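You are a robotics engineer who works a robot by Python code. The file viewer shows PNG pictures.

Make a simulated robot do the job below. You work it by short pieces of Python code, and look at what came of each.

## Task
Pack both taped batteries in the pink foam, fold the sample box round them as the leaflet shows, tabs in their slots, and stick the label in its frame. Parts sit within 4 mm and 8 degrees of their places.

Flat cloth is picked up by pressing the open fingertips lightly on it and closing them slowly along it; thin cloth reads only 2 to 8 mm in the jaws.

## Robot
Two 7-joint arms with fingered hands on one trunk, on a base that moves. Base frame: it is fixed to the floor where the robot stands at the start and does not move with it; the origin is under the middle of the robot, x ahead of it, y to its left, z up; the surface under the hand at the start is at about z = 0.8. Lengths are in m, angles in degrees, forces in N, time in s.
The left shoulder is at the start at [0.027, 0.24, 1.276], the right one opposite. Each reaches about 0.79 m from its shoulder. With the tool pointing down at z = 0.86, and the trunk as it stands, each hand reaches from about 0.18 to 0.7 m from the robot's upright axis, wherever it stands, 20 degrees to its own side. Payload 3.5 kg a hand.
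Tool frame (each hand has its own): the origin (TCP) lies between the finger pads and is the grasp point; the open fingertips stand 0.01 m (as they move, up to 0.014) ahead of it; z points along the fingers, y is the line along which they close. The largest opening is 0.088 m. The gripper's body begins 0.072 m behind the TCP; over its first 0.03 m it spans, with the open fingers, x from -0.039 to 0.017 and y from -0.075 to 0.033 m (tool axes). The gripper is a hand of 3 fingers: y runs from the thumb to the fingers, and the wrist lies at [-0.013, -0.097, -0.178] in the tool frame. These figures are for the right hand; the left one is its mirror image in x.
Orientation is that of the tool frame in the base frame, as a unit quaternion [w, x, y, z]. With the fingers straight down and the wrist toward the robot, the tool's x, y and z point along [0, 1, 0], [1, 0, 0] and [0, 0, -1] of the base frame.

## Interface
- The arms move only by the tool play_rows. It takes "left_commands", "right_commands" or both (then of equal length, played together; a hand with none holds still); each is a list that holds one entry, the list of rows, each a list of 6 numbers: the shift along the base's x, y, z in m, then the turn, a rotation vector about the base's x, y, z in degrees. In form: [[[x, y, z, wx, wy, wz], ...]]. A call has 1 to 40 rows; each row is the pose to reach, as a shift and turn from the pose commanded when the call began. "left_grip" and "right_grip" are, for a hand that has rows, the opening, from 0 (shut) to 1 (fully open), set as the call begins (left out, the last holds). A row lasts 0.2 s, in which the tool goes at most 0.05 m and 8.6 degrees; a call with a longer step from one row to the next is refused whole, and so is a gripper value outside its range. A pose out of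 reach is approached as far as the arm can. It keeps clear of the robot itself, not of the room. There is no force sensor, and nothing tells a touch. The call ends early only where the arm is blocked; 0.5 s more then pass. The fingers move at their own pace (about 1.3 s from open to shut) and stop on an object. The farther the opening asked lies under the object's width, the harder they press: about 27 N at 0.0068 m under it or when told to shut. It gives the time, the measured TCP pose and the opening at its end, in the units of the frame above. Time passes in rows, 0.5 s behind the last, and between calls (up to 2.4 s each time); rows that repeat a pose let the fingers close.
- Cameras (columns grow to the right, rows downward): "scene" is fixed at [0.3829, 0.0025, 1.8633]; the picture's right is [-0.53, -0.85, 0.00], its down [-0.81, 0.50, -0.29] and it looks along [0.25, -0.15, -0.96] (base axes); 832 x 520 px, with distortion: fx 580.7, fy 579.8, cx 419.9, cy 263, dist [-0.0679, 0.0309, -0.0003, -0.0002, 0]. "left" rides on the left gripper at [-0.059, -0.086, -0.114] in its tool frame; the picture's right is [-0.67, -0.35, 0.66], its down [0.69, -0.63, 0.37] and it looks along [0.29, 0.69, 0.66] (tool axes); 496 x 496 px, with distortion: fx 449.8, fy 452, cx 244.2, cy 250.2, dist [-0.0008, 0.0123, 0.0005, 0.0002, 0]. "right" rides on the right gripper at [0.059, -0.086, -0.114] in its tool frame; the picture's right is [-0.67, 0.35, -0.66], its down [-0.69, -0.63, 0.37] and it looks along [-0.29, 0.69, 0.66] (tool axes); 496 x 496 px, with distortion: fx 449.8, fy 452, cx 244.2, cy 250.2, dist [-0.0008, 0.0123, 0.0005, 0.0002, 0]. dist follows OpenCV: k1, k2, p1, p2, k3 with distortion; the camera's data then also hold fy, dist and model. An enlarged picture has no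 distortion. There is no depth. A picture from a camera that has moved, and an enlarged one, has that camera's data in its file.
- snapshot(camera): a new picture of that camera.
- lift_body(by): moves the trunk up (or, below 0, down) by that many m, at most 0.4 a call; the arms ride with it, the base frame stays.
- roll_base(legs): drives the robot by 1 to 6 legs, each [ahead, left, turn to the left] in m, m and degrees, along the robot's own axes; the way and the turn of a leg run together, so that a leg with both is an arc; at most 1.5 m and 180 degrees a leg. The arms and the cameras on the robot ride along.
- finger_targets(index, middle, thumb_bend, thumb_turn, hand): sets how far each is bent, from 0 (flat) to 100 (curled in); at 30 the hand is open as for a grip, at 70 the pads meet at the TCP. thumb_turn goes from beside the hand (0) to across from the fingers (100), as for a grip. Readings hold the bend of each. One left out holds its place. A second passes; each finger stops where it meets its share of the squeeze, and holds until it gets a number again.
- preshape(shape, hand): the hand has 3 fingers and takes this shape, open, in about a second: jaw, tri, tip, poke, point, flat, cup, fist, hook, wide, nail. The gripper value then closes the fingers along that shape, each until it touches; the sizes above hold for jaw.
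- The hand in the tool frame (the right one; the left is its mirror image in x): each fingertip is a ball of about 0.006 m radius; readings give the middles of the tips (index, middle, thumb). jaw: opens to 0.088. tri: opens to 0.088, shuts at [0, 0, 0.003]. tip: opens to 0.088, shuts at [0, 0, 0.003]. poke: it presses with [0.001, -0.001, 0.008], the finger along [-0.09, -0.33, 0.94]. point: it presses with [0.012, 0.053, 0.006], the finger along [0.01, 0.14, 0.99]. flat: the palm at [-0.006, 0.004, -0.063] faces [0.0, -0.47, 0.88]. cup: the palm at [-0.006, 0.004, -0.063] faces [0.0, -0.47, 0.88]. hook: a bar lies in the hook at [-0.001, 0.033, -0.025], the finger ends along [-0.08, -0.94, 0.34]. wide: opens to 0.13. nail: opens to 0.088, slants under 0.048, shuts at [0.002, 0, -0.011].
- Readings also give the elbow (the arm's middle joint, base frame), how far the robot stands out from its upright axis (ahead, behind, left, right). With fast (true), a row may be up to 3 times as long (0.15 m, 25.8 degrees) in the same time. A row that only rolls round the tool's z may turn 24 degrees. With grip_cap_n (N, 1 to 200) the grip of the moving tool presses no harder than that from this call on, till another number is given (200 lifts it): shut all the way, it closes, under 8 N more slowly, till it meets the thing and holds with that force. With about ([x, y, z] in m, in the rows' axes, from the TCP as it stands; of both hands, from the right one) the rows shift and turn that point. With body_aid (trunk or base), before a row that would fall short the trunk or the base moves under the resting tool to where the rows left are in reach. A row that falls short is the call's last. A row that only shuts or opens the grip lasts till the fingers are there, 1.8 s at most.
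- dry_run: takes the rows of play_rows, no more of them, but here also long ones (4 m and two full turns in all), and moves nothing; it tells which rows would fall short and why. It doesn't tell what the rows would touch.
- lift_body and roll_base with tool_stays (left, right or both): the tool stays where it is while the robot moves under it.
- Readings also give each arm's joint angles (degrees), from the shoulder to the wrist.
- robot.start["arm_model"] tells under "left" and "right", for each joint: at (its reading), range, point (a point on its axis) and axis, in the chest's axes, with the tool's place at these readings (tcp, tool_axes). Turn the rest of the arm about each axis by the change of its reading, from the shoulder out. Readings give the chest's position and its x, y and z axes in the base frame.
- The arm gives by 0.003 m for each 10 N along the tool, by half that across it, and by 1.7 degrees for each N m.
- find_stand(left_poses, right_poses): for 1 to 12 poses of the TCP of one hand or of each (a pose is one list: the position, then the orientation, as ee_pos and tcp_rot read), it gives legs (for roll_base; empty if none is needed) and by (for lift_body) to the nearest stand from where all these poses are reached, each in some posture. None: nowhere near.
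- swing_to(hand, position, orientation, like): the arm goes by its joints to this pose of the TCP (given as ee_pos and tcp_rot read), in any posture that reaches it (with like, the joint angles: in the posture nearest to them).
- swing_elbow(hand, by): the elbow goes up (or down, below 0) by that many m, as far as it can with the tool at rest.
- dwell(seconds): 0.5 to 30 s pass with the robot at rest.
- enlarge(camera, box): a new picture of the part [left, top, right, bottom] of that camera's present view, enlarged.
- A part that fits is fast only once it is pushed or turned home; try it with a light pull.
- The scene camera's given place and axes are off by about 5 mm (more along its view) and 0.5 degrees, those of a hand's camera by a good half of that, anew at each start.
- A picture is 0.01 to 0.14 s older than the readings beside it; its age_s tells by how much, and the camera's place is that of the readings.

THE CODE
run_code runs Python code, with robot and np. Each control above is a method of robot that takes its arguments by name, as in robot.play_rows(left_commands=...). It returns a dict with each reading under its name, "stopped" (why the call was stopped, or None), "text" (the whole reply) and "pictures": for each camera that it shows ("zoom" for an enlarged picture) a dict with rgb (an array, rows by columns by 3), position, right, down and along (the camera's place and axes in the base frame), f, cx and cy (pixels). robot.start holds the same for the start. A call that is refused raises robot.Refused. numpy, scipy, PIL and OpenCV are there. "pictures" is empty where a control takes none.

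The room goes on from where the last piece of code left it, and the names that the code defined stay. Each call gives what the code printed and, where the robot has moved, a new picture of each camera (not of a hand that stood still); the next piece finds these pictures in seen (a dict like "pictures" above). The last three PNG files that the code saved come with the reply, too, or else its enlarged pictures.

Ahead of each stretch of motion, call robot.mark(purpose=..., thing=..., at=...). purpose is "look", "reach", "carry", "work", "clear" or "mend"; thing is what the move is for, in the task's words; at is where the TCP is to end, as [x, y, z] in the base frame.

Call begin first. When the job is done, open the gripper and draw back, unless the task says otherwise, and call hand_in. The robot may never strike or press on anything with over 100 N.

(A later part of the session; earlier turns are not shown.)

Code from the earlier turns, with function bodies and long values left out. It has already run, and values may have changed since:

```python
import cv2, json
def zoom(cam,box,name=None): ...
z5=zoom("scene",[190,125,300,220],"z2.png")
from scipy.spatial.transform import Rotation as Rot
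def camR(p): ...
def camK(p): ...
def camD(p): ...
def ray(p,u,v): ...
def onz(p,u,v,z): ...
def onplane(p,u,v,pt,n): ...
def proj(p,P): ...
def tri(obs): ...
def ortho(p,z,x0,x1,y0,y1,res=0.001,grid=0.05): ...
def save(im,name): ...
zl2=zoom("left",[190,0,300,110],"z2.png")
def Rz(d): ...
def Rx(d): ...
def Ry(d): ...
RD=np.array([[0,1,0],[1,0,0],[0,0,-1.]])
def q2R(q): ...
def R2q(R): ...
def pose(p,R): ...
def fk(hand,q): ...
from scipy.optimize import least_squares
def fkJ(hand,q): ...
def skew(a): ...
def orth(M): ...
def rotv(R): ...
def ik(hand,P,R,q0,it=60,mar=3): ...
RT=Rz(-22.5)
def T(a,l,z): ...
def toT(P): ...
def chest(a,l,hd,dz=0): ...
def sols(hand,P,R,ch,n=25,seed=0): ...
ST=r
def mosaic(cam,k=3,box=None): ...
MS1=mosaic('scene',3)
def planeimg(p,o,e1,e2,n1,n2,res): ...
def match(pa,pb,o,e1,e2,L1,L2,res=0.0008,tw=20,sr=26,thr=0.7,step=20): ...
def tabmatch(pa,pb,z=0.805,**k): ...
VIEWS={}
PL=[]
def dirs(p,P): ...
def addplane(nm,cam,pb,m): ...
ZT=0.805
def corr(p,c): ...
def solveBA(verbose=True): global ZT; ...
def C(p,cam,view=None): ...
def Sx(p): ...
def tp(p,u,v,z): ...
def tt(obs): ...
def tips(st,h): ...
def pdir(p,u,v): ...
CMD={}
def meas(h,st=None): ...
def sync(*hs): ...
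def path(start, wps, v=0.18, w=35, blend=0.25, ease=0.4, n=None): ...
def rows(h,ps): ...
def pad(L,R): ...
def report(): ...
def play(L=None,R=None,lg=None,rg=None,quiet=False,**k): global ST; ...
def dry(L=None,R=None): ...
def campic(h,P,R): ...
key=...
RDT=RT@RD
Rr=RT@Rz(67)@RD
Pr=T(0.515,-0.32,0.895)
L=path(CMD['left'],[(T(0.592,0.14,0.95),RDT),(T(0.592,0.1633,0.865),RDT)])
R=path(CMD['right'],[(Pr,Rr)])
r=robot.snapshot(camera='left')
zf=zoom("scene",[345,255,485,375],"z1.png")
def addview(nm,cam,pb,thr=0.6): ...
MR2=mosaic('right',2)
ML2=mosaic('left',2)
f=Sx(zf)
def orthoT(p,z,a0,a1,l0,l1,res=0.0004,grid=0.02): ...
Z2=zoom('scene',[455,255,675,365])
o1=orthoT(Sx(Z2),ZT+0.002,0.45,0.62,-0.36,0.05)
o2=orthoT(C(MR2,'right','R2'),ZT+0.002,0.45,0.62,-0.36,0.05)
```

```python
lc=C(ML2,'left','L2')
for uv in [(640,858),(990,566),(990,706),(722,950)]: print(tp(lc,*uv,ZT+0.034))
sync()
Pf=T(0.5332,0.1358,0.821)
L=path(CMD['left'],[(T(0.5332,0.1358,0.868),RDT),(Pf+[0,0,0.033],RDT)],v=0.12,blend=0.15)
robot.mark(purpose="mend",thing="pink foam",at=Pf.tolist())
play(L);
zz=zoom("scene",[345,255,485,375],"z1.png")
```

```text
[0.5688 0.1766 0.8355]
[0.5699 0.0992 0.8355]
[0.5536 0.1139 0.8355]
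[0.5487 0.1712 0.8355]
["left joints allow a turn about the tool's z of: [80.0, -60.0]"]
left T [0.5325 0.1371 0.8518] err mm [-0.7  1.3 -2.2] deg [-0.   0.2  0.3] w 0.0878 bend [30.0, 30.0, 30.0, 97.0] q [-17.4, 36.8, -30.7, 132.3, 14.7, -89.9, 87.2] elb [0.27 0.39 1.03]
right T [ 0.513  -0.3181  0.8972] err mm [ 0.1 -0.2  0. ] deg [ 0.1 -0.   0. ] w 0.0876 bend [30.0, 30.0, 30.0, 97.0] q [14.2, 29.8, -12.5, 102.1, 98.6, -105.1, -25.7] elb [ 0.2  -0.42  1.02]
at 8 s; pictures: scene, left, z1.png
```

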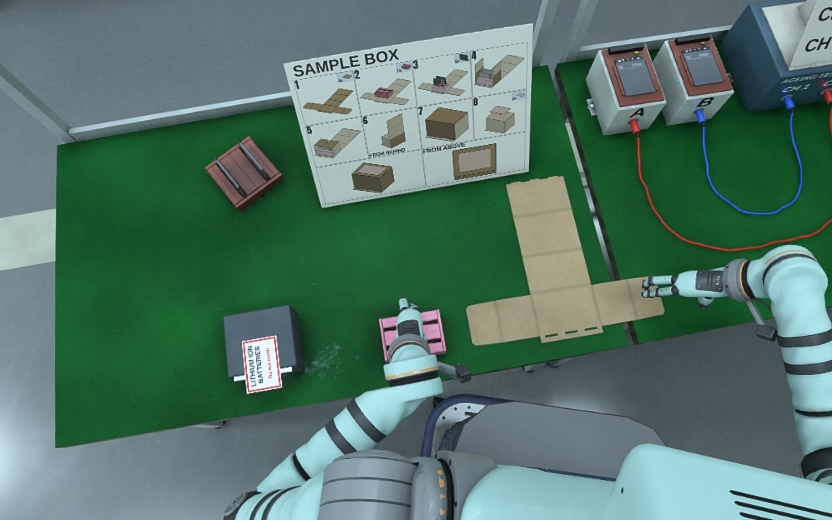

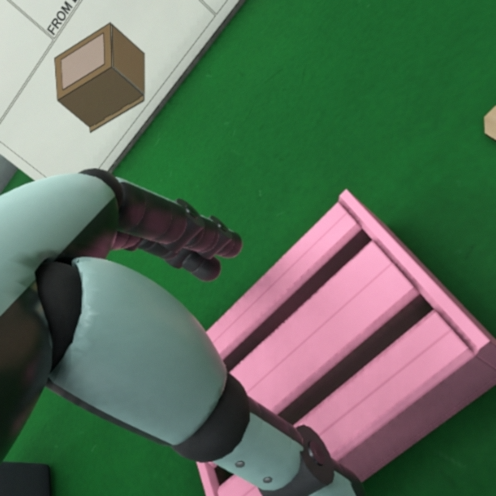

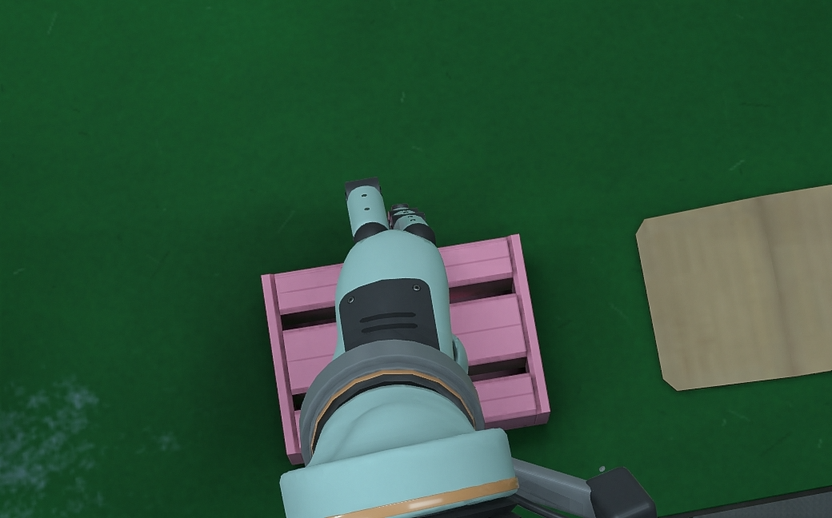

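```python
lc=C(seen['left'],'left')
for uv in [(346,189),(494,340)]: print(tp(lc,*uv,ZT+0.034))
f=Sx(zz)
cs=np.array([tp(f,*uv,ZT+0.034) for uv in [(261,276),(520,235),(549,411),(286,455)]]);print(cs,cs.mean(0))
sync('left')
Pf=T(0.533,0.136,0.821)
robot.mark(purpose="reach",thing="pink foam",at=Pf.tolist())
play(path(CMD['left'],[(Pf,RDT)],v=0.08));
play([CMD['left']],lg=0.0,grip_cap_n=9);
print(ST['left_fingertips'])
```

```text
[0.5706 0.0815 0.8355]
[0.4944 0.0801 0.8355]
[[0.5705 0.191  0.8355]
 [0.5707 0.0809 0.8355]
 [0.4958 0.0814 0.8355]
 [0.495  0.191  0.8355]] [0.533  0.1361 0.8355]
["left joints allow a turn about the tool's z of: [320.0, -60.0]"]
left T [0.5331 0.1338 0.8213] err mm [ 0.1 -2.2  0.3] deg [ 0.1 -0.5 -0.2] w 0.0879 bend [30.0, 30.0, 30.0, 97.0] q [-17.0, 36.5, -33.3, 126.3, 9.1, -83.0, 87.4] elb [0.27 0.38 1.04]
right T [ 0.5129 -0.3181  0.8972] err mm [-0.  -0.2  0. ] deg [ 0.1 -0.   0. ] w 0.0876 bend [30.0, 30.0, 30.0, 97.0] q [14.2, 29.8, -12.5, 102.1, 98.6, -105.1, -25.7] elb [ 0.2  -0.42  1.02]
["left joints allow a turn about the tool's z of: [320.0, -60.0]"]
left T [0.533  0.1337 0.8214] err mm [-0.  -2.3  0.4] deg [-0.2 -0.3 -0.2] w 0.0759 bend [31.0, 36.0, 37.0, 98.0] q [-17.1, 36.5, -33.3, 126.3, 9.2, -82.9, 87.5] elb [0.27 0.38 1.04]
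right T [ 0.5129 -0.3181  0.8972] err mm [-0.  -0.2  0. ] deg [ 0.1 -0.   0. ] w 0.0876 bend [30.0, 30.0, 30.0, 97.0] q [14.2, 29.8, -12.5, 102.1, 98.6, -105.1, -25.7] elb [ 0.2  -0.42  1.02]
[[-0.0055, 0.0495, 0.0025], [0.0094, 0.0429, 0.0025], [0.0, -0.0444, 0.0011]]
at 10 s; pictures: scene, left
```

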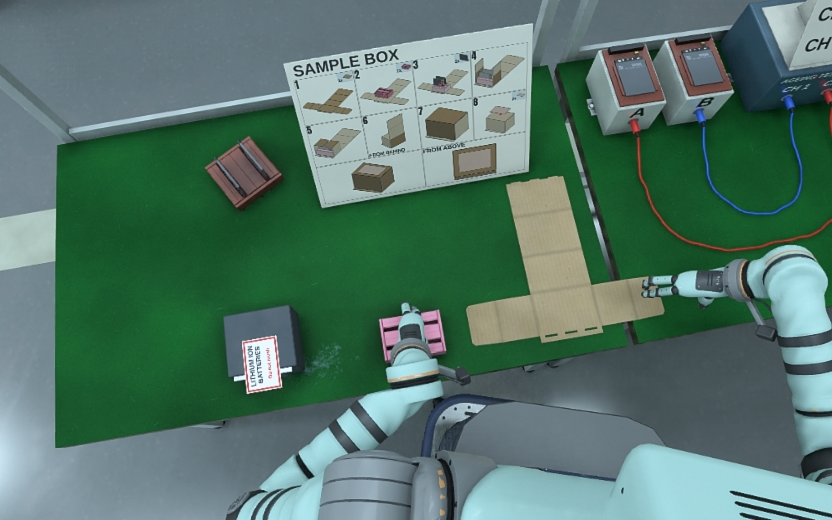

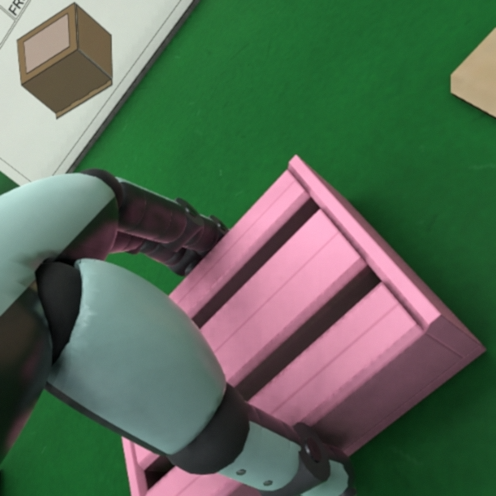

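```python
sync('left')
P0=CMD['left'][0];R0=CMD['left'][1]
L=path(CMD['left'],[(P0+[0,0,0.035],R0,0.08),(T(0.5395,-0.157,0.856),R0),(T(0.5395,-0.157,0.835),R0,0.06)],v=0.15,blend=0.2)
r=dry(L)
robot.mark(purpose="carry",thing="pink foam",at=T(0.5395,-0.157,0.835).tolist())
if 'every row' in r['text']: play(L);print(ST['left_fingertips'])
za=zoom("scene",[500,250,640,360],"z1.png")
zb=zoom("right",[70,20,290,240],"z2.png")
```

```text
16 rows: every row is in reach
left fingertips at the last pose, as now bent (base frame): [[0.483, -0.374, 0.832], [0.483, -0.359, 0.832], [0.399, -0.334, 0.832]]
["left joints allow a turn about the tool's z of: [100.0, 0.0]"]
left T [ 0.541  -0.1554  0.8343] err mm [ 1.5  1.6 -0.7] deg [ 0.1  0.1 -0. ] w 0.0753 bend [32.0, 37.0, 37.0, 99.0] q [18.7, -1.1, -55.3, 90.5, 12.9, -111.5, 112.0] elb [0.39 0.14 0.99]
right T [ 0.5135 -0.3184  0.8968] err mm [ 0.6 -0.5 -0.4] deg [ 0.2 -0.  -0. ] w 0.0876 bend [30.0, 30.0, 30.0, 97.0] q [14.2, 29.7, -12.5, 102.0, 98.5, -105.0, -25.8] elb [ 0.2  -0.42  1.02]
[[-0.0065, 0.0482, 0.0032], [0.0094, 0.0429, 0.0025], [0.0001, -0.0409, 0.0027]]
at 15 s; pictures: scene, left, z1.png, z2.png
```

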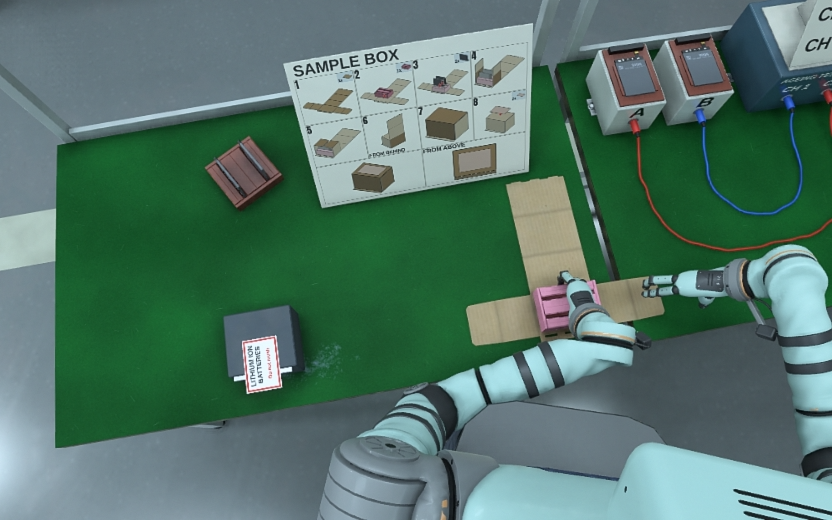

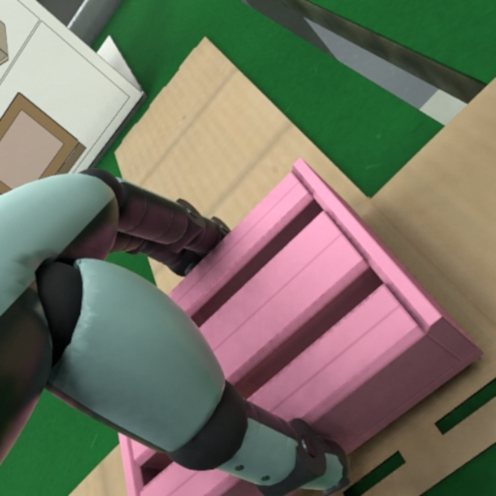

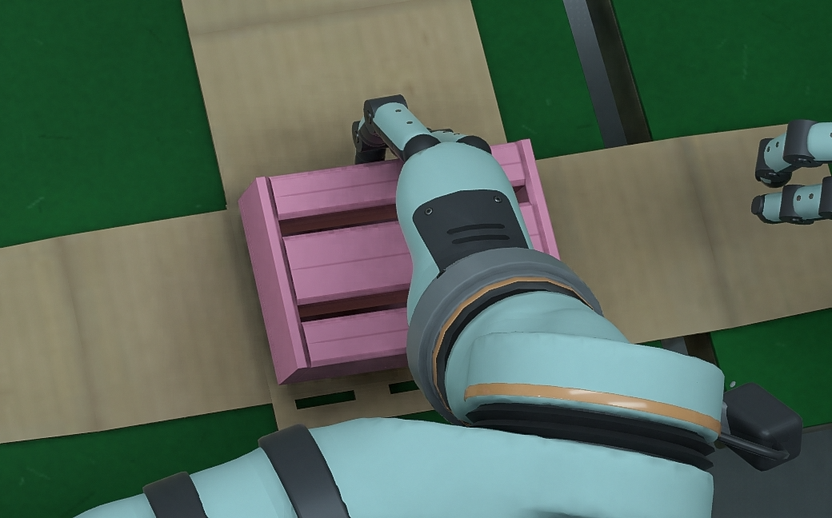

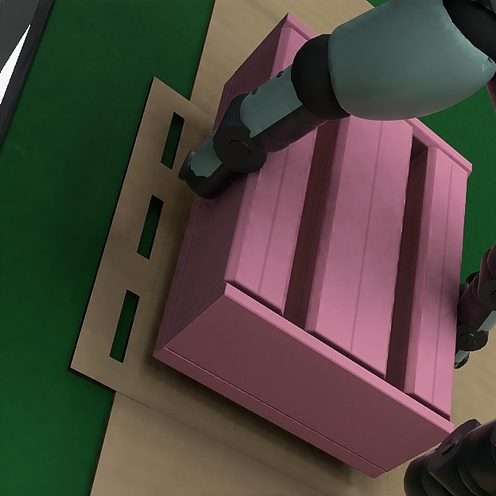

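```python
def fitpose(obs,P0,R0=np.eye(3),prior=None):
    # obs: (pic, local pt, u, v); pose in table frame
    def res(x):
        R=Rot.from_rotvec(x[3:]).as_matrix()@R0;out=[]
        for p,X,u,v in obs:
            W=RT@(P0+x[:3]+R@np.array(X));o,d=ray(p,u,v);out.append((np.eye(3)-np.outer(d,d))@(W-o))
        return np.concatenate(out)
    s=least_squares(res,np.zeros(6));print('rms mm',1000*np.sqrt(np.mean(s.fun**2)*3))
    return np.array(P0)+s.x[:3],np.degrees(s.x[3:])
def fc(a,l,z): return (a*0.0375,l*0.0548,z*0.034)
A_=Sx(za);B_=C(zb,'right','R2');L_=C(seen['left'],'left')
oS=[(A_,fc(1,1,1),256,178),(A_,fc(1,-1,1),528,139),(A_,fc(-1,1,1),299,371),(A_,fc(1,1,0),238,203),(A_,fc(-1,1,0),280,384)]
oR=[(B_,fc(-1,-1,1),225,283),(B_,fc(-1,-1,0),153,355),(B_,fc(-1,1,1),289,13),(B_,fc(1,1,1),472,166),(B_,fc(1,-1,0),374,478)]
oL=[(L_,fc(1,-1,1),300,158),(L_,fc(-1,-1,1),441,318),(L_,fc(-1,-1,0),483,354)]
print(fitpose(oS+oR,np.array([0.54,-0.155,0.815])))
print(fitpose(oS+oR+oL,np.array([0.54,-0.155,0.815])))
print(tp(B_,70,368,ZT+0.002),tp(B_,155,76,ZT+0.002),tp(A_,226,209,ZT+0.002))
```

```text
rms mm 0.9156222705068198
(array([ 0.5402, -0.1525,  0.8162]), array([ 0.8482,  0.9068, -0.4158]))
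rms mm 1.1012025113599058
(array([ 0.54  , -0.1527,  0.816 ]), array([ 1.2265,  0.9179, -0.4952]))
[ 0.4873 -0.2131  0.8035] [ 0.4871 -0.0944  0.8035] [ 0.5786 -0.0952  0.8035]
at 15 s; pictures: none, as the robot has not moved
```

```python
sync('left')
P0,R0=CMD['left']
R1=RT@Rz(0.6)@Ry(-0.5)@Rx(-0.5)@RT.T@R0
P1=P0+T(-0.0006,-0.0018,-0.006);P2=P0+T(-0.0006,-0.0018,-0.0142)
robot.mark(purpose="carry",thing="pink foam",at=P2.tolist())
play(path(CMD['left'],[(P1,R1),(P2,R1)],v=0.025,blend=0.1));
za=zoom("scene",[500,250,640,360],"z1.png")
zb=zoom("right",[70,20,290,240],"z2.png")
```

```text
["left joints allow a turn about the tool's z of: [100.0, 0.0]"]
left T [ 0.5408 -0.1582  0.8237] err mm [ 0.4 -1.   3.6] deg [ 0.1 -0.3 -0.1] w 0.076 bend [32.0, 36.0, 37.0, 98.0] q [19.0, -1.1, -56.3, 88.0, 11.2, -108.9, 113.3] elb [0.38 0.14 0.99]
right T [ 0.5132 -0.3182  0.897 ] err mm [ 0.3 -0.3 -0.2] deg [ 0.1 -0.   0. ] w 0.0876 bend [30.0, 30.0, 30.0, 97.0] q [14.2, 29.7, -12.5, 102.0, 98.5, -105.0, -25.9] elb [ 0.2  -0.42  1.02]
at 16 s; pictures: scene, left, z1.png, z2.png
```

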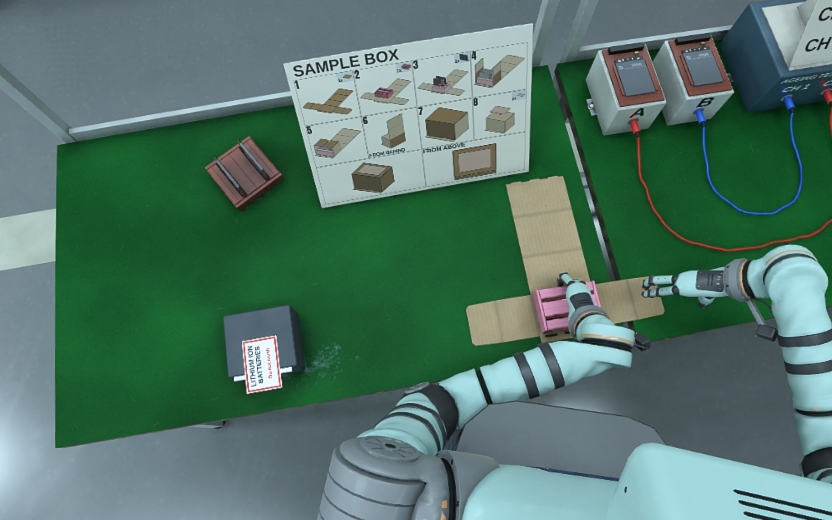

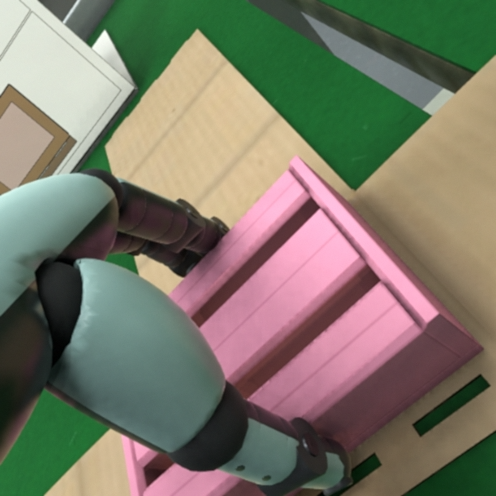

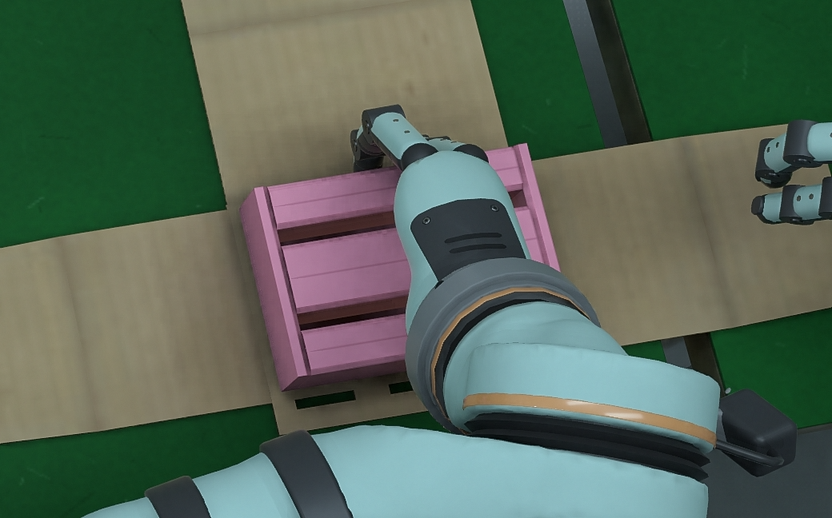

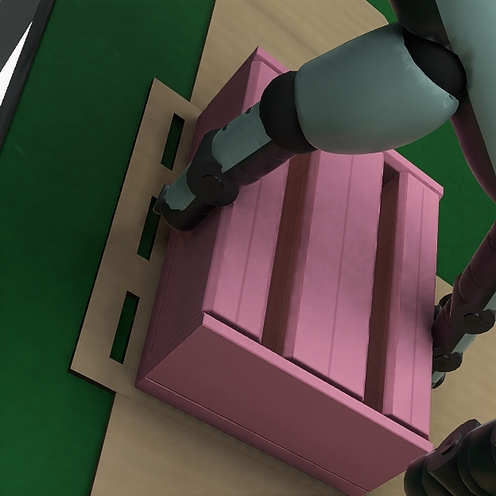

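```python
A_=Sx(za);B_=C(zb,'right','R2')
oS=[(A_,fc(1,1,1),253,188),(A_,fc(1,-1,1),526,143),(A_,fc(-1,1,1),296,377),(A_,fc(1,1,0),240,208),(A_,fc(-1,1,0),281,390)]
oR=[(B_,fc(-1,-1,1),204,312),(B_,fc(-1,-1,0),136,383),(B_,fc(-1,1,1),258,46),(B_,fc(1,1,1),443,190)]
print(fitpose(oS+oR,np.array([0.54,-0.155,0.805])))
print(tp(B_,70,370,ZT+0.002),tp(B_,155,78,ZT+0.002),tp(B_,136,383,ZT+0.002),tp(A_,240,208,ZT+0.002),tp(A_,281,390,ZT+0.002))
zk=zoom("scene",[195,130,295,215],"z1.png")
K_=Sx(z5);L0=C(zl2,'left','L0')
for a,c in [((391,472),(244,409)),((365,439),(207,374)),((611,262),(404,87)),((197,233),(70,297)),((439,62),(248,44)),((379,343),(148,218)),((388,337),(155,207)),((507,248),(252,68)),((516,241),(260,56)),((247,181),(52,175)),((257,176),(60,164)),((375,90),(147,37)),((385,85),(156,26))]:
    X,e=tri([(K_,*a),(L0,*c)]);print(X,toT(X),round(1000*e[0],2))
```

```text
rms mm 0.5807902439536766
(array([ 0.5405, -0.1554,  0.8054]), array([-1.6627, -0.0941, -0.0007]))
[ 0.4872 -0.2134  0.8035] [ 0.487  -0.0949  0.8035] [ 0.5046 -0.2073  0.8035] [ 0.5781 -0.1009  0.8035] [ 0.5031 -0.1011  0.8035]
[0.9399 0.0837 0.8005] [0.8364 0.437  0.8005] 0.17
[0.949  0.0843 0.8148] [0.8445 0.4411 0.8148] 0.38
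[ 0.9621 -0.025   0.8199] [0.8984 0.3451 0.8199] 0.38
[1.0519 0.101  0.8224] [0.9332 0.4959 0.8224] 0.27
[ 1.0686 -0.0075  0.8223] [0.9901 0.402  0.8223] 0.05
[0.9521 0.0605 0.8651] [0.8565 0.4202 0.8651] 0.15
[0.9522 0.0566 0.8655] [0.8581 0.4167 0.8655] 0.04
[0.9612 0.0055 0.8652] [0.8859 0.3729 0.8652] 0.13
[0.9618 0.0013 0.8654] [0.8881 0.3693 0.8654] 0.02
[1.0343 0.0729 0.8641] [0.9277 0.4632 0.8641] 0.27
[1.034  0.0687 0.8645] [0.929  0.4591 0.8645] 0.06
[1.0429 0.0176 0.8642] [0.9568 0.4154 0.8642] 0.14
[1.0428 0.0133 0.8642] [0.9583 0.4114 0.8642] 0.2
at 16 s; pictures: z1.png
```

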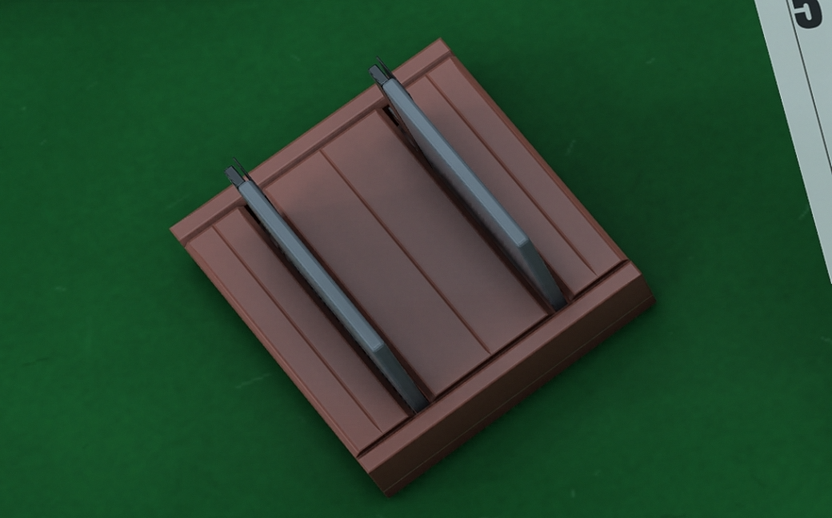

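```python
def chestnow(): return np.array(ST['chest position']),orth(np.array(ST['chest axes']).T)
BY=8.5;TILT=40
Rp=Rz(BY)@Ry(-TILT)@Rz(-90)@RD;Rq=Rz(-22.5-90-BY)@Rp
ub=Rz(BY)[:,0]
PB=np.array([0.9615,0.0034,0.855])+0.040*ub;PA=np.array([0.952,0.0586,0.855])+0.040*ub
for nm,P,R in [('B',PB,Rp),('A',PA,Rp),('place',T(0.523,-0.145,0.857),Rq)]:
    s=sols('left',P,R,chestnow(),30);print(nm,len(s))
    for x in sorted(s,key=lambda x:(np.sign(x[1][5]),x[1][2]))[::3]: print('   ',np.round(x[0]),np.round(x[1]),x[2])
P0,R0=CMD['left']
Rm=Rot.from_rotvec(0.4*Rot.from_matrix(Rp@R0.T).as_rotvec()).as_matrix()@R0
L=path(CMD['left'],[(P0+[0,0,0.06],R0),(T(0.64,0.12,0.96),Rm),(PB+[-0.05,-0.006,0.075],Rp),(PB+[0,0,0.035],Rp),(PB,Rp)],v=0.2)
r=dry(L);print(r.keys())
```

```text
B 0
A 0
place 19
    30.0 [  53.   31.  -80.   82.  134.  -60. -126.] [0.5633 0.2156 1.119 ]
    3.0 [  17.  -20.    5.   80.   94. -152.  -95.] [0.3564 0.0738 1.0086]
    17.0 [  85.   21. -130.   81.    8.   42.  -25.] [0.6007 0.1145 1.2426]
    54.0 [ 54.  31. -82.  82. -75.  58.  21.] [0.5675 0.2135 1.1254]
    52.0 [ 46.  29. -70.  82. -91.  68.  23.] [0.5438 0.2212 1.0927]
    16.0 [  23.    7.  -28.   81. -148.  112.    3.] [0.4315 0.1766 1.0049]
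    3.0 [ 17. -20.   5.  80. 146. 152. -43.] [0.3563 0.0737 1.0086]
23 rows: every row is in reach
left fingertips at the last pose, as now bent (base frame): [[1.005, -0.039, 0.849], [1.016, -0.032, 0.858], [0.996, 0.05, 0.853]]
dict_keys(['stopped', 'text', 'every row is in reach', 'left fingertips at the last pose, as now bent (base frame)', 'pictures'])
at 16 s; pictures: scene
```

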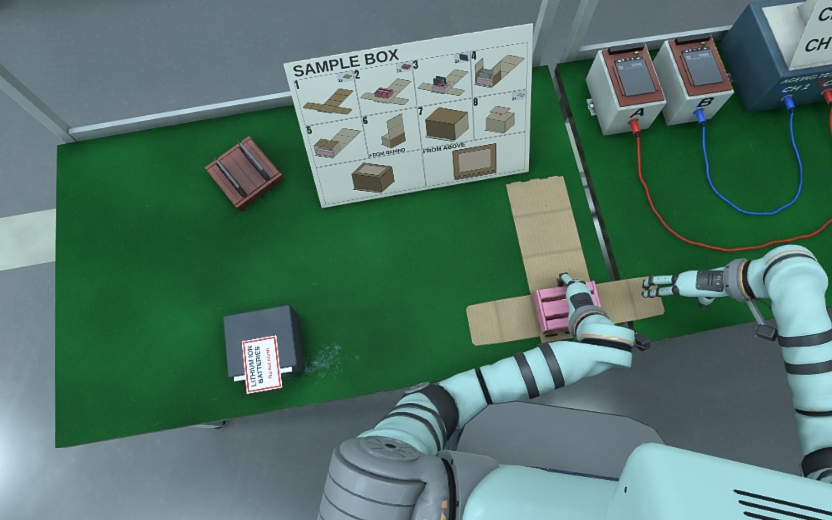

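```python
n1=zoom("right",[125,70,208,153],"z1.png")
n2=zoom("right",[235,125,318,208],"z2.png")
n3=zoom("right",[105,400,201,496],"z3.png")
for dz in (0,-0.04,-0.07):
  for tilt in (35,40,45):
    Rp=Rz(BY)@Ry(-tilt)@Rz(-90)@RD;ch=chestnow();ch=(ch[0]+[0,0,dz],ch[1])
    s=sols('left',PB,Rp,ch,5);print(dz,tilt,np.round(s[0][1]) if s else None)
```

```text
0 35 None
0 40 None
0 45 [ 41.  51. -62.  20. -14.  28.  22.]
-0.04 35 [ 50.  59. -85.  27. -11.  34.  42.]
-0.04 40 [ 47.  62. -80.  36.  -7.  24.  36.]
-0.04 45 [ 42.  63. -70.  41.  -6.  17.  30.]
-0.07 35 [ 54.  67. -91.  39.  -8.  28.  46.]
-0.07 40 [ 51.  69. -86.  45.  -3.  20.  39.]
-0.07 45 [ 45.  70. -76.  50.  -0.  13.  31.]
at 16 s; pictures: z1.png, z2.png, z3.png
```

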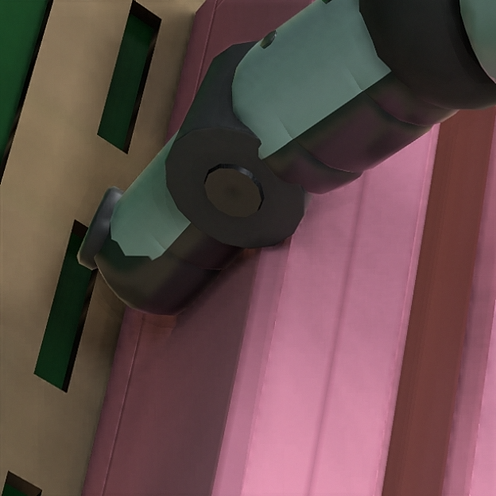

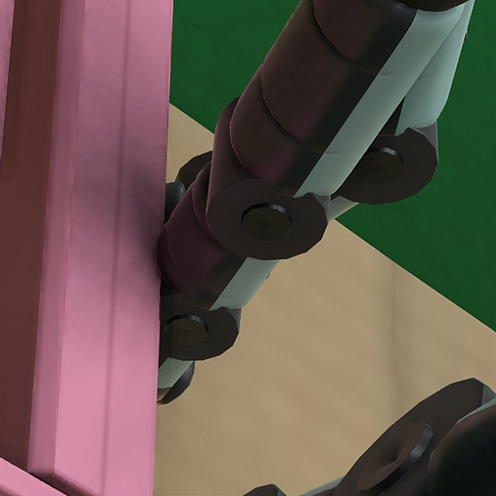

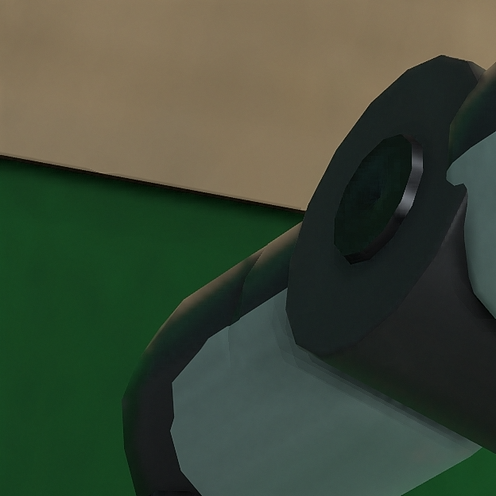

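```python
P0,R0=meas('left')
robot.mark(purpose="clear",thing="pink foam",at=(P0+[0,0,0.07]).tolist())
c=CMD['left']
L=[c,(P0,R0),(P0,R0)]+path((P0,R0),[(P0+[0,0,0.03],R0,0.1),(P0+T(0.01,0.03,0.075),R0)],v=0.15,blend=0.15)
play(L,lg=1.0);
robot.mark(purpose="reach",thing="taped battery",at=PB.tolist())
ST=robot.lift_body(by=-0.06,tool_stays='both');print(ST['text']);report();sync()
```

```text
["left joints allow a turn about the tool's z of: [340.0, -10.0]"]
left T [ 0.5502 -0.1297  0.8987] err mm [-0.6 -1.5  0. ] deg [ 0.  -0.2  0.2] w 0.0807 bend [31.0, 30.0, 33.0, 97.0] q [15.4, -0.8, -49.0, 105.4, 16.2, -123.5, 107.0] elb [0.37 0.15 0.98]
right T [ 0.5135 -0.3185  0.8967] err mm [ 0.6 -0.6 -0.5] deg [ 0.2 -0.  -0. ] w 0.0876 bend [30.0, 30.0, 30.0, 97.0] q [14.2, 29.8, -12.5, 102.1, 98.6, -105.1, -25.7] elb [ 0.2  -0.42  1.02]
clock: 20.7
left_ee_pos: [0.4583, -0.3299, 0.9003]
left_tcp_rot: [0.01, 0.829, 0.559, 0.003]
left_width: 0.0807
left_shape: jaw
left_bend: [31.0, 30.0, 33.0, 97.0]
left_fingertips: [[-0.0046, 0.0494, 0.0016], [0.0092, 0.0496, 0.0034], [0.0, -0.0501, 0.0004]]
left_joint angles: [15.6, -5.5, -46.1, 112.2, 17.7, -133.7, 105.1]
left_elbow: [0.3861, -0.0254, 0.9392]
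left hand out of reach, approached as far as the arm can: row 1
right_ee_pos: [0.3523, -0.4904, 0.8972]
right_tcp_rot: [0.0, 0.388, 0.922, 0.001]
right_width: 0.0876
right_shape: jaw
right_bend: [30.0, 30.0, 30.0, 97.0]
right_fingertips: [[0.0052, 0.0492, 0.0023], [-0.009, 0.0503, 0.0031], [-0.0001, -0.0501, 0.0008]]
right_joint angles: [17.1, 34.4, -11.7, 109.8, 104.6, -108.5, -16.3]
right_elbow: [0.0265, -0.4876, 0.9922]
trunk travel left (down, up): [-0.305, 0.15]
robot x, y, heading: [0.1821, -0.094, -39.8]
stands out: [0.439, 0.249, 0.301, 0.474]
chest position: [0.1727, -0.0917, 1.231]
chest axes: [[0.766, -0.6399, -0.0615], [0.6411, 0.7674, 0.0011], [0.0466, -0.0403, 0.9981]]
left T [ 0.5497 -0.1294  0.9003] err mm [-1.1 -1.2  1.6] deg [ 0.2 -0.1  0.2] w 0.0807 bend [31.0, 30.0, 33.0, 97.0] q [15.6, -5.5, -46.1, 112.2, 17.7, -133.7, 105.1] elb [0.37 0.12 0.94]
right T [ 0.5132 -0.3183  0.8972] err mm [ 0.2 -0.3  0. ] deg [ 0.1 -0.   0. ] w 0.0876 bend [30.0, 30.0, 30.0, 97.0] q [17.1, 34.4, -11.7, 109.8, 104.6, -108.5, -16.3] elb [ 0.21 -0.44  0.99]
at 21 s; pictures: scene, left
```

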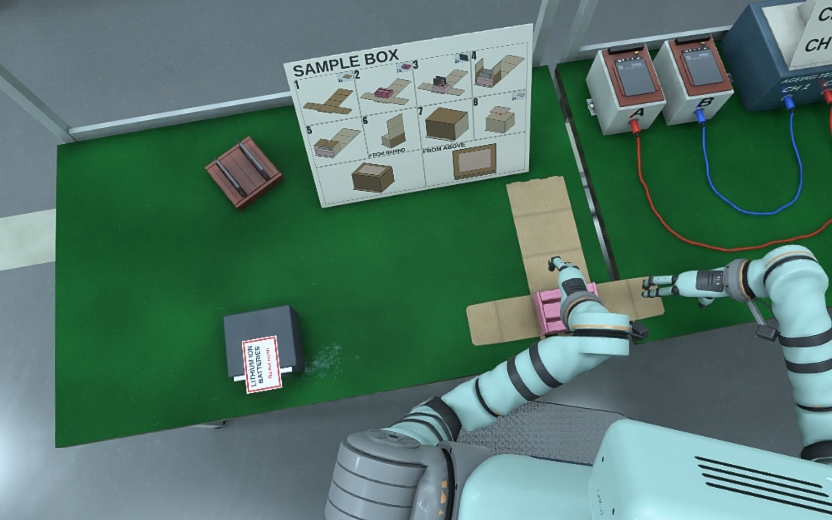

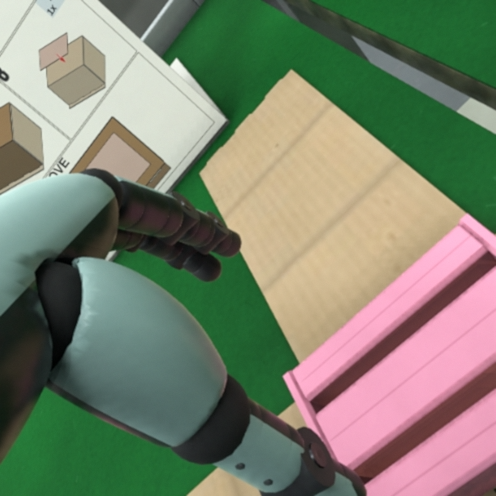

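```python
TILT=42
Rp=Rz(BY)@Ry(-TILT)@Rz(-90)@RD;Rq=Rz(-22.5-90-BY)@Rp
P0,R0=CMD['left']
Rm=Rot.from_rotvec(0.45*Rot.from_matrix(Rp@R0.T).as_rotvec()).as_matrix()@R0
Ppre=PA+[0,0,0.036]-0.02*ub
L=path(CMD['left'],[(T(0.66,0.17,0.96),Rm),(PA+[-0.09,0.0,0.075],Rp),(Ppre,Rp,0.12)],v=0.22)
r=robot.dry_run(left_commands=rows('left',L));print(len(L),r['text'])
robot.mark(purpose="reach",thing="taped battery",at=PA.tolist())
if 'every row' in r['text']: play(L,lg=0.4)
```

```text
20 every row is in reach
left fingertips at the last pose, as now bent (base frame): [[0.977, 0.013, 0.884], [0.989, 0.013, 0.892], [0.966, 0.111, 0.888]]
["left joints allow a turn about the tool's z of: [230.0, -10.0]"]
left T [0.8741 0.4291 0.8885] err mm [-0.1  0.3 -2.5] deg [-0.   0.   0.1] w 0.0352 bend [54.0, 54.0, 55.0, 100.0] q [51.2, 83.6, -93.6, 64.9, 41.1, 17.2, -0.6] elb [0.51 0.43 1.22]
right T [ 0.513  -0.3179  0.8984] err mm [-0.2  0.4  1.2] deg [0.  0.1 0. ] w 0.0876 bend [30.0, 30.0, 30.0, 97.0] q [17.1, 34.6, -11.7, 110.1, 104.8, -108.6, -16.1] elb [ 0.21 -0.44  0.99]
at 28 s; pictures: scene, left
```

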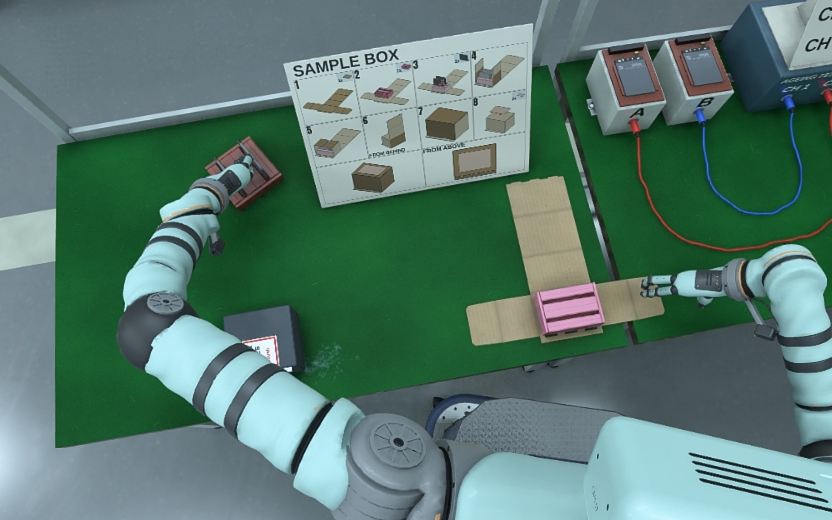

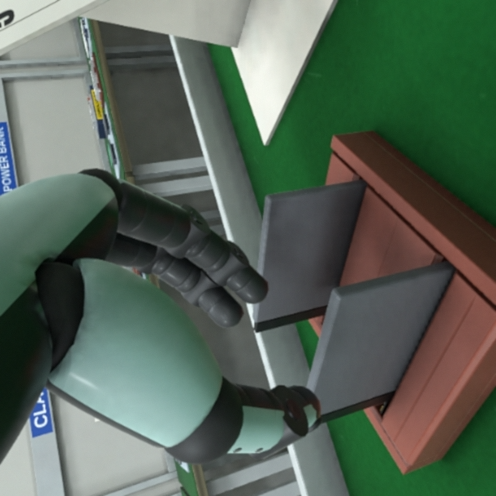

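```python
b1=zoom("left",[236,170,496,480],"z1.png")
b2=zoom("scene",[515,265,625,355],"z2.png")
b3=zoom("right",[90,20,310,260],"z3.png")
print(b1['rgb'].shape,b3['rgb'].shape,ST['left_fingertips'])
```

```text
(496, 496, 3) (496, 496, 3) [[-0.0048, 0.0227, 0.0025], [0.0097, 0.0241, 0.0026], [0.0, -0.024, 0.0022]]
at 28 s; pictures: z1.png, z2.png, z3.png
```

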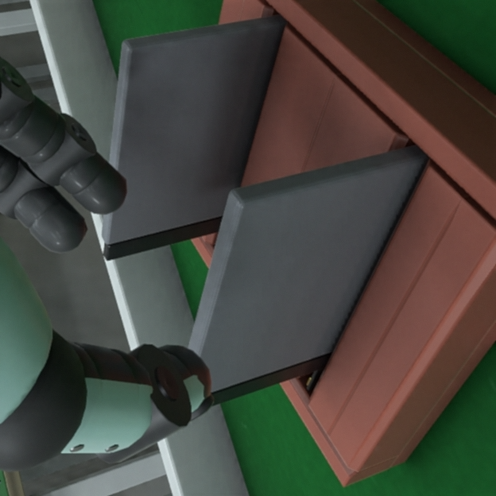

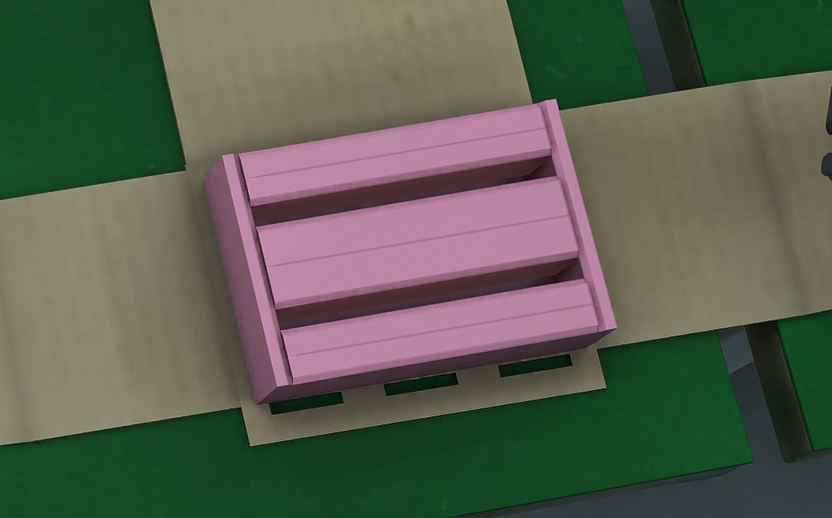

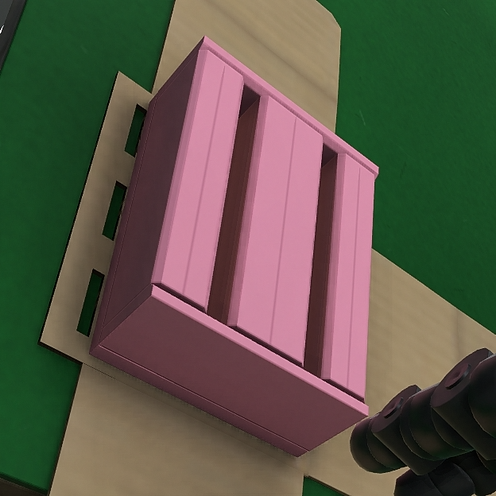

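```python
K_=Sx(zk);L_=C(b1,'left')
RB=Rz(BY)
for nm,a,c in [('Anear',(376,348),(234,191)),('Bnear',(525,243),(125,41)),('Afar',(230,170),(210,403)),('Bfar',(374,67),(104,257)),('rackFL',(170,232),(346,486))]:
    X,e=tri([(K_,*a),(L_,*c)]);print(nm,X,X@RB,round(1000*e[0],2))
nb=RB[:,1]
for nm,c in [('A left face: near top',(243,200)),('near low',(428,160)),('body far low',(333,352)),('tape far low',(328,368)),('tape top',(213,405)),('body top',(213,392))]:
    print(nm,onplane(L_,*c,PA+0.003*nb,nb)@RB)
for nm,c in [('slot near',(431,160)),('slot far',(309,398)),('rack FL',(346,486))]: print(nm,onz(L_,*c,0.8225)@RB)
print('PA',PA@RB,'PB',PB@RB,'tcp',meas('left')[0]@RB)
A_=Sx(b2);B_=C(b3,'right')
oS=[(A_,fc(1,1,1),222,155),(A_,fc(1,-1,1),556,99),(A_,fc(-1,1,1),277,386),(A_,fc(1,1,0),206,180),(A_,fc(-1,1,0),257,404),(A_,fc(-1,-1,1),616,328)]
oR=[(B_,fc(-1,-1,1),152,290),(B_,fc(-1,-1,0),90,353),(B_,fc(-1,1,1),205,36),(B_,fc(1,1,1),380,169),(B_,fc(1,-1,1),368,415),(B_,fc(1,-1,0),297,457)]
print(fitpose(oS+oR,np.array([0.54,-0.155,0.805])))
for uv in [(250,206),(257,226),(552,154),(560,177),(274,308),(281,330),(579,257),(585,280)]: print(tp(A_,*uv,ZT+0.036))
for uv in [(207,314),(227,324),(303,366),(322,378),(244,79),(261,92),(323,138),(339,150)]: print(tp(B_,*uv,ZT+0.036))
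print([tp(A_,*uv,ZT+0.002) for uv in [(250,446),(606,387),(186,170)]],tp(B_,39,343,ZT+0.002),tp(B_,119,71,ZT+0.002))
```

```text
Anear [0.9529 0.0591 0.8653] [ 0.9512 -0.0824  0.8653] 0.1
Bnear [0.9618 0.003  0.8647] [ 0.9516 -0.1392  0.8647] 0.56
Afar [1.041  0.0724 0.8535] [ 1.0403 -0.0823  0.8535] 0.11
Bfar [1.0438 0.0168 0.8643] [ 1.0348 -0.1377  0.8643] 1.12
rackFL [1.0518 0.1021 0.8219] [ 1.0553 -0.0545  0.8219] 0.77
A left face: near top [ 0.9511 -0.0798  0.8648]
near low [ 0.9532 -0.0798  0.8178]
body far low [ 1.029  -0.0798  0.8171]
tape far low [ 1.0382 -0.0798  0.8158]
tape top [ 1.0365 -0.0798  0.8547]
body top [ 1.0286 -0.0798  0.8562]
slot near [ 0.9485 -0.0759  0.8225]
slot far [ 1.0456 -0.0763  0.8225]
rack FL [ 1.0547 -0.0536  0.8225]
PA [ 0.9902 -0.0828  0.855 ] PB [ 0.9914 -0.1388  0.855 ] tcp [ 0.9703 -0.0824  0.8885]
rms mm 0.9003231060346184
(array([ 0.5374, -0.1559,  0.805 ]), array([-0.591 , -0.0893,  0.541 ]))
[ 0.5564 -0.1055  0.8375]
[ 0.5497 -0.1063  0.8375]
[ 0.5579 -0.2044  0.8375]
[ 0.5501 -0.2051  0.8375]
[ 0.523  -0.1058  0.8375]
[ 0.5158 -0.1065  0.8375]
[ 0.5238 -0.2046  0.8375]
[ 0.5163 -0.2047  0.8375]
[ 0.5183 -0.2059  0.8375]
[ 0.5248 -0.2054  0.8375]
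[ 0.5518 -0.2046  0.8375]
[ 0.5591 -0.205   0.8375]
[ 0.5167 -0.1055  0.8375]
[ 0.5237 -0.1056  0.8375]
[ 0.5506 -0.1049  0.8375]
[ 0.5579 -0.1048  0.8375]
[array([ 0.4858, -0.0966,  0.8035]), array([ 0.4864, -0.2143,  0.8035]), array([ 0.5784, -0.0956,  0.8035])] [ 0.4876 -0.2143  0.8035] [ 0.4875 -0.0949  0.8035]
at 28 s; pictures: none, as the robot has not moved
```

```python
sync('left')
PA=RB@np.array([0.992,-0.0826,0.853])
robot.mark(purpose="reach",thing="taped battery",at=PA.tolist())
play(path(CMD['left'],[(PA,Rp)],v=0.08));
print(meas('left')[0]@RB)
play([CMD['left']],lg=0.0,grip_cap_n=16);
print(meas('left')[0]@RB,ST['left_fingertips'])
b1=zoom("left",[200,120,496,416],"z1.png")
```

```text
["left joints allow a turn about the tool's z of: [40.0, -20.0]"]
left T [0.8923 0.4392 0.8527] err mm [-0.6 -0.9 -0.3] deg [0.1 0.1 0.1] w 0.0352 bend [54.0, 54.0, 55.0, 100.0] q [50.6, 73.6, -98.2, 48.3, 36.4, 25.9, 3.3] elb [0.54 0.4  1.17]
right T [ 0.513  -0.3178  0.8984] err mm [-0.2  0.5  1.2] deg [0.  0.1 0. ] w 0.0876 bend [30.0, 30.0, 30.0, 97.0] q [17.1, 34.6, -11.6, 110.1, 104.8, -108.6, -16.1] elb [ 0.21 -0.44  0.99]
[ 0.991  -0.0831  0.8527]
["left joints allow a turn about the tool's z of: [40.0, -20.0]"]
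left T [0.8925 0.4389 0.8531] err mm [-0.4 -1.2  0.1] deg [0.1 0.1 0.3] w 0.0001 bend [70.0, 70.0, 68.0, 100.0] q [50.5, 73.6, -98.0, 48.4, 36.6, 25.7, 3.2] elb [0.54 0.4  1.17]
right T [ 0.5129 -0.318   0.8983] err mm [-0.2  0.2  1.1] deg [0.  0.1 0. ] w 0.0876 bend [30.0, 30.0, 30.0, 97.0] q [17.1, 34.6, -11.7, 110.1, 104.8, -108.6, -16.1] elb [ 0.21 -0.44  0.99]
[ 0.9911 -0.0834  0.8531] [[-0.0071, 0.0043, 0.0036], [0.009, 0.0049, 0.0027], [-0.0008, -0.0082, 0.0022]]
at 31 s; pictures: scene, left, z1.png
```

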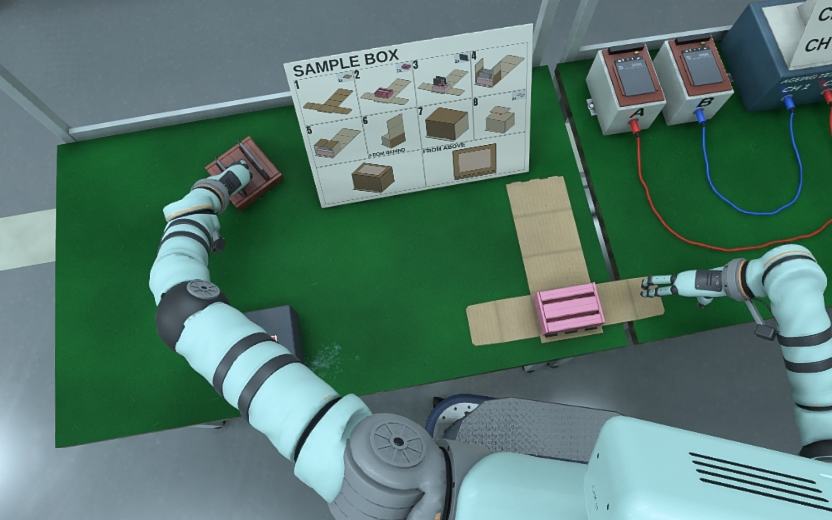

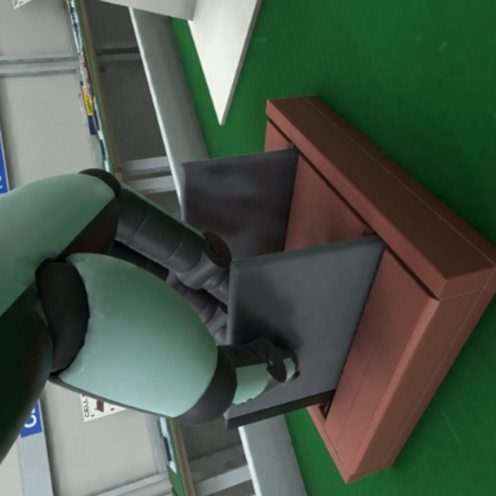

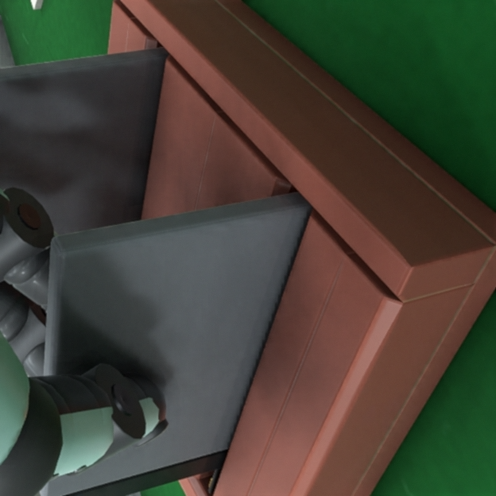

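```python
sync('left');P0,R0=CMD['left']
robot.mark(purpose="carry",thing="taped battery",at=T(0.5203,-0.149,0.8555).tolist())
play(path(CMD['left'],[(P0+[0,0,0.035],R0)],v=0.05));
print(meas('left')[0]@RB,ST['left_fingertips'])
b1=zoom("left",[200,200,496,496],"z1.png")
```

```text
["left joints allow a turn about the tool's z of: [60.0, -20.0]"]
left T [0.8937 0.4413 0.8874] err mm [ 1.2  2.3 -0.7] deg [-0.2  0.2 -0.1] w 0.0001 bend [70.0, 71.0, 68.0, 100.0] q [55.0, 79.3, -100.0, 55.5, 34.5, 22.8, 6.7] elb [0.53 0.41 1.21]
right T [ 0.5131 -0.3178  0.8984] err mm [-0.1  0.5  1.2] deg [0.  0.1 0. ] w 0.0876 bend [30.0, 30.0, 30.0, 97.0] q [17.1, 34.6, -11.7, 110.1, 104.8, -108.6, -16.1] elb [ 0.21 -0.44  0.99]
[ 0.9933 -0.082   0.8874] [[-0.0028, 0.0039, 0.0033], [0.0074, 0.0041, 0.003], [0.0002, -0.0084, 0.0019]]
at 33 s; pictures: scene, left, z1.png
```

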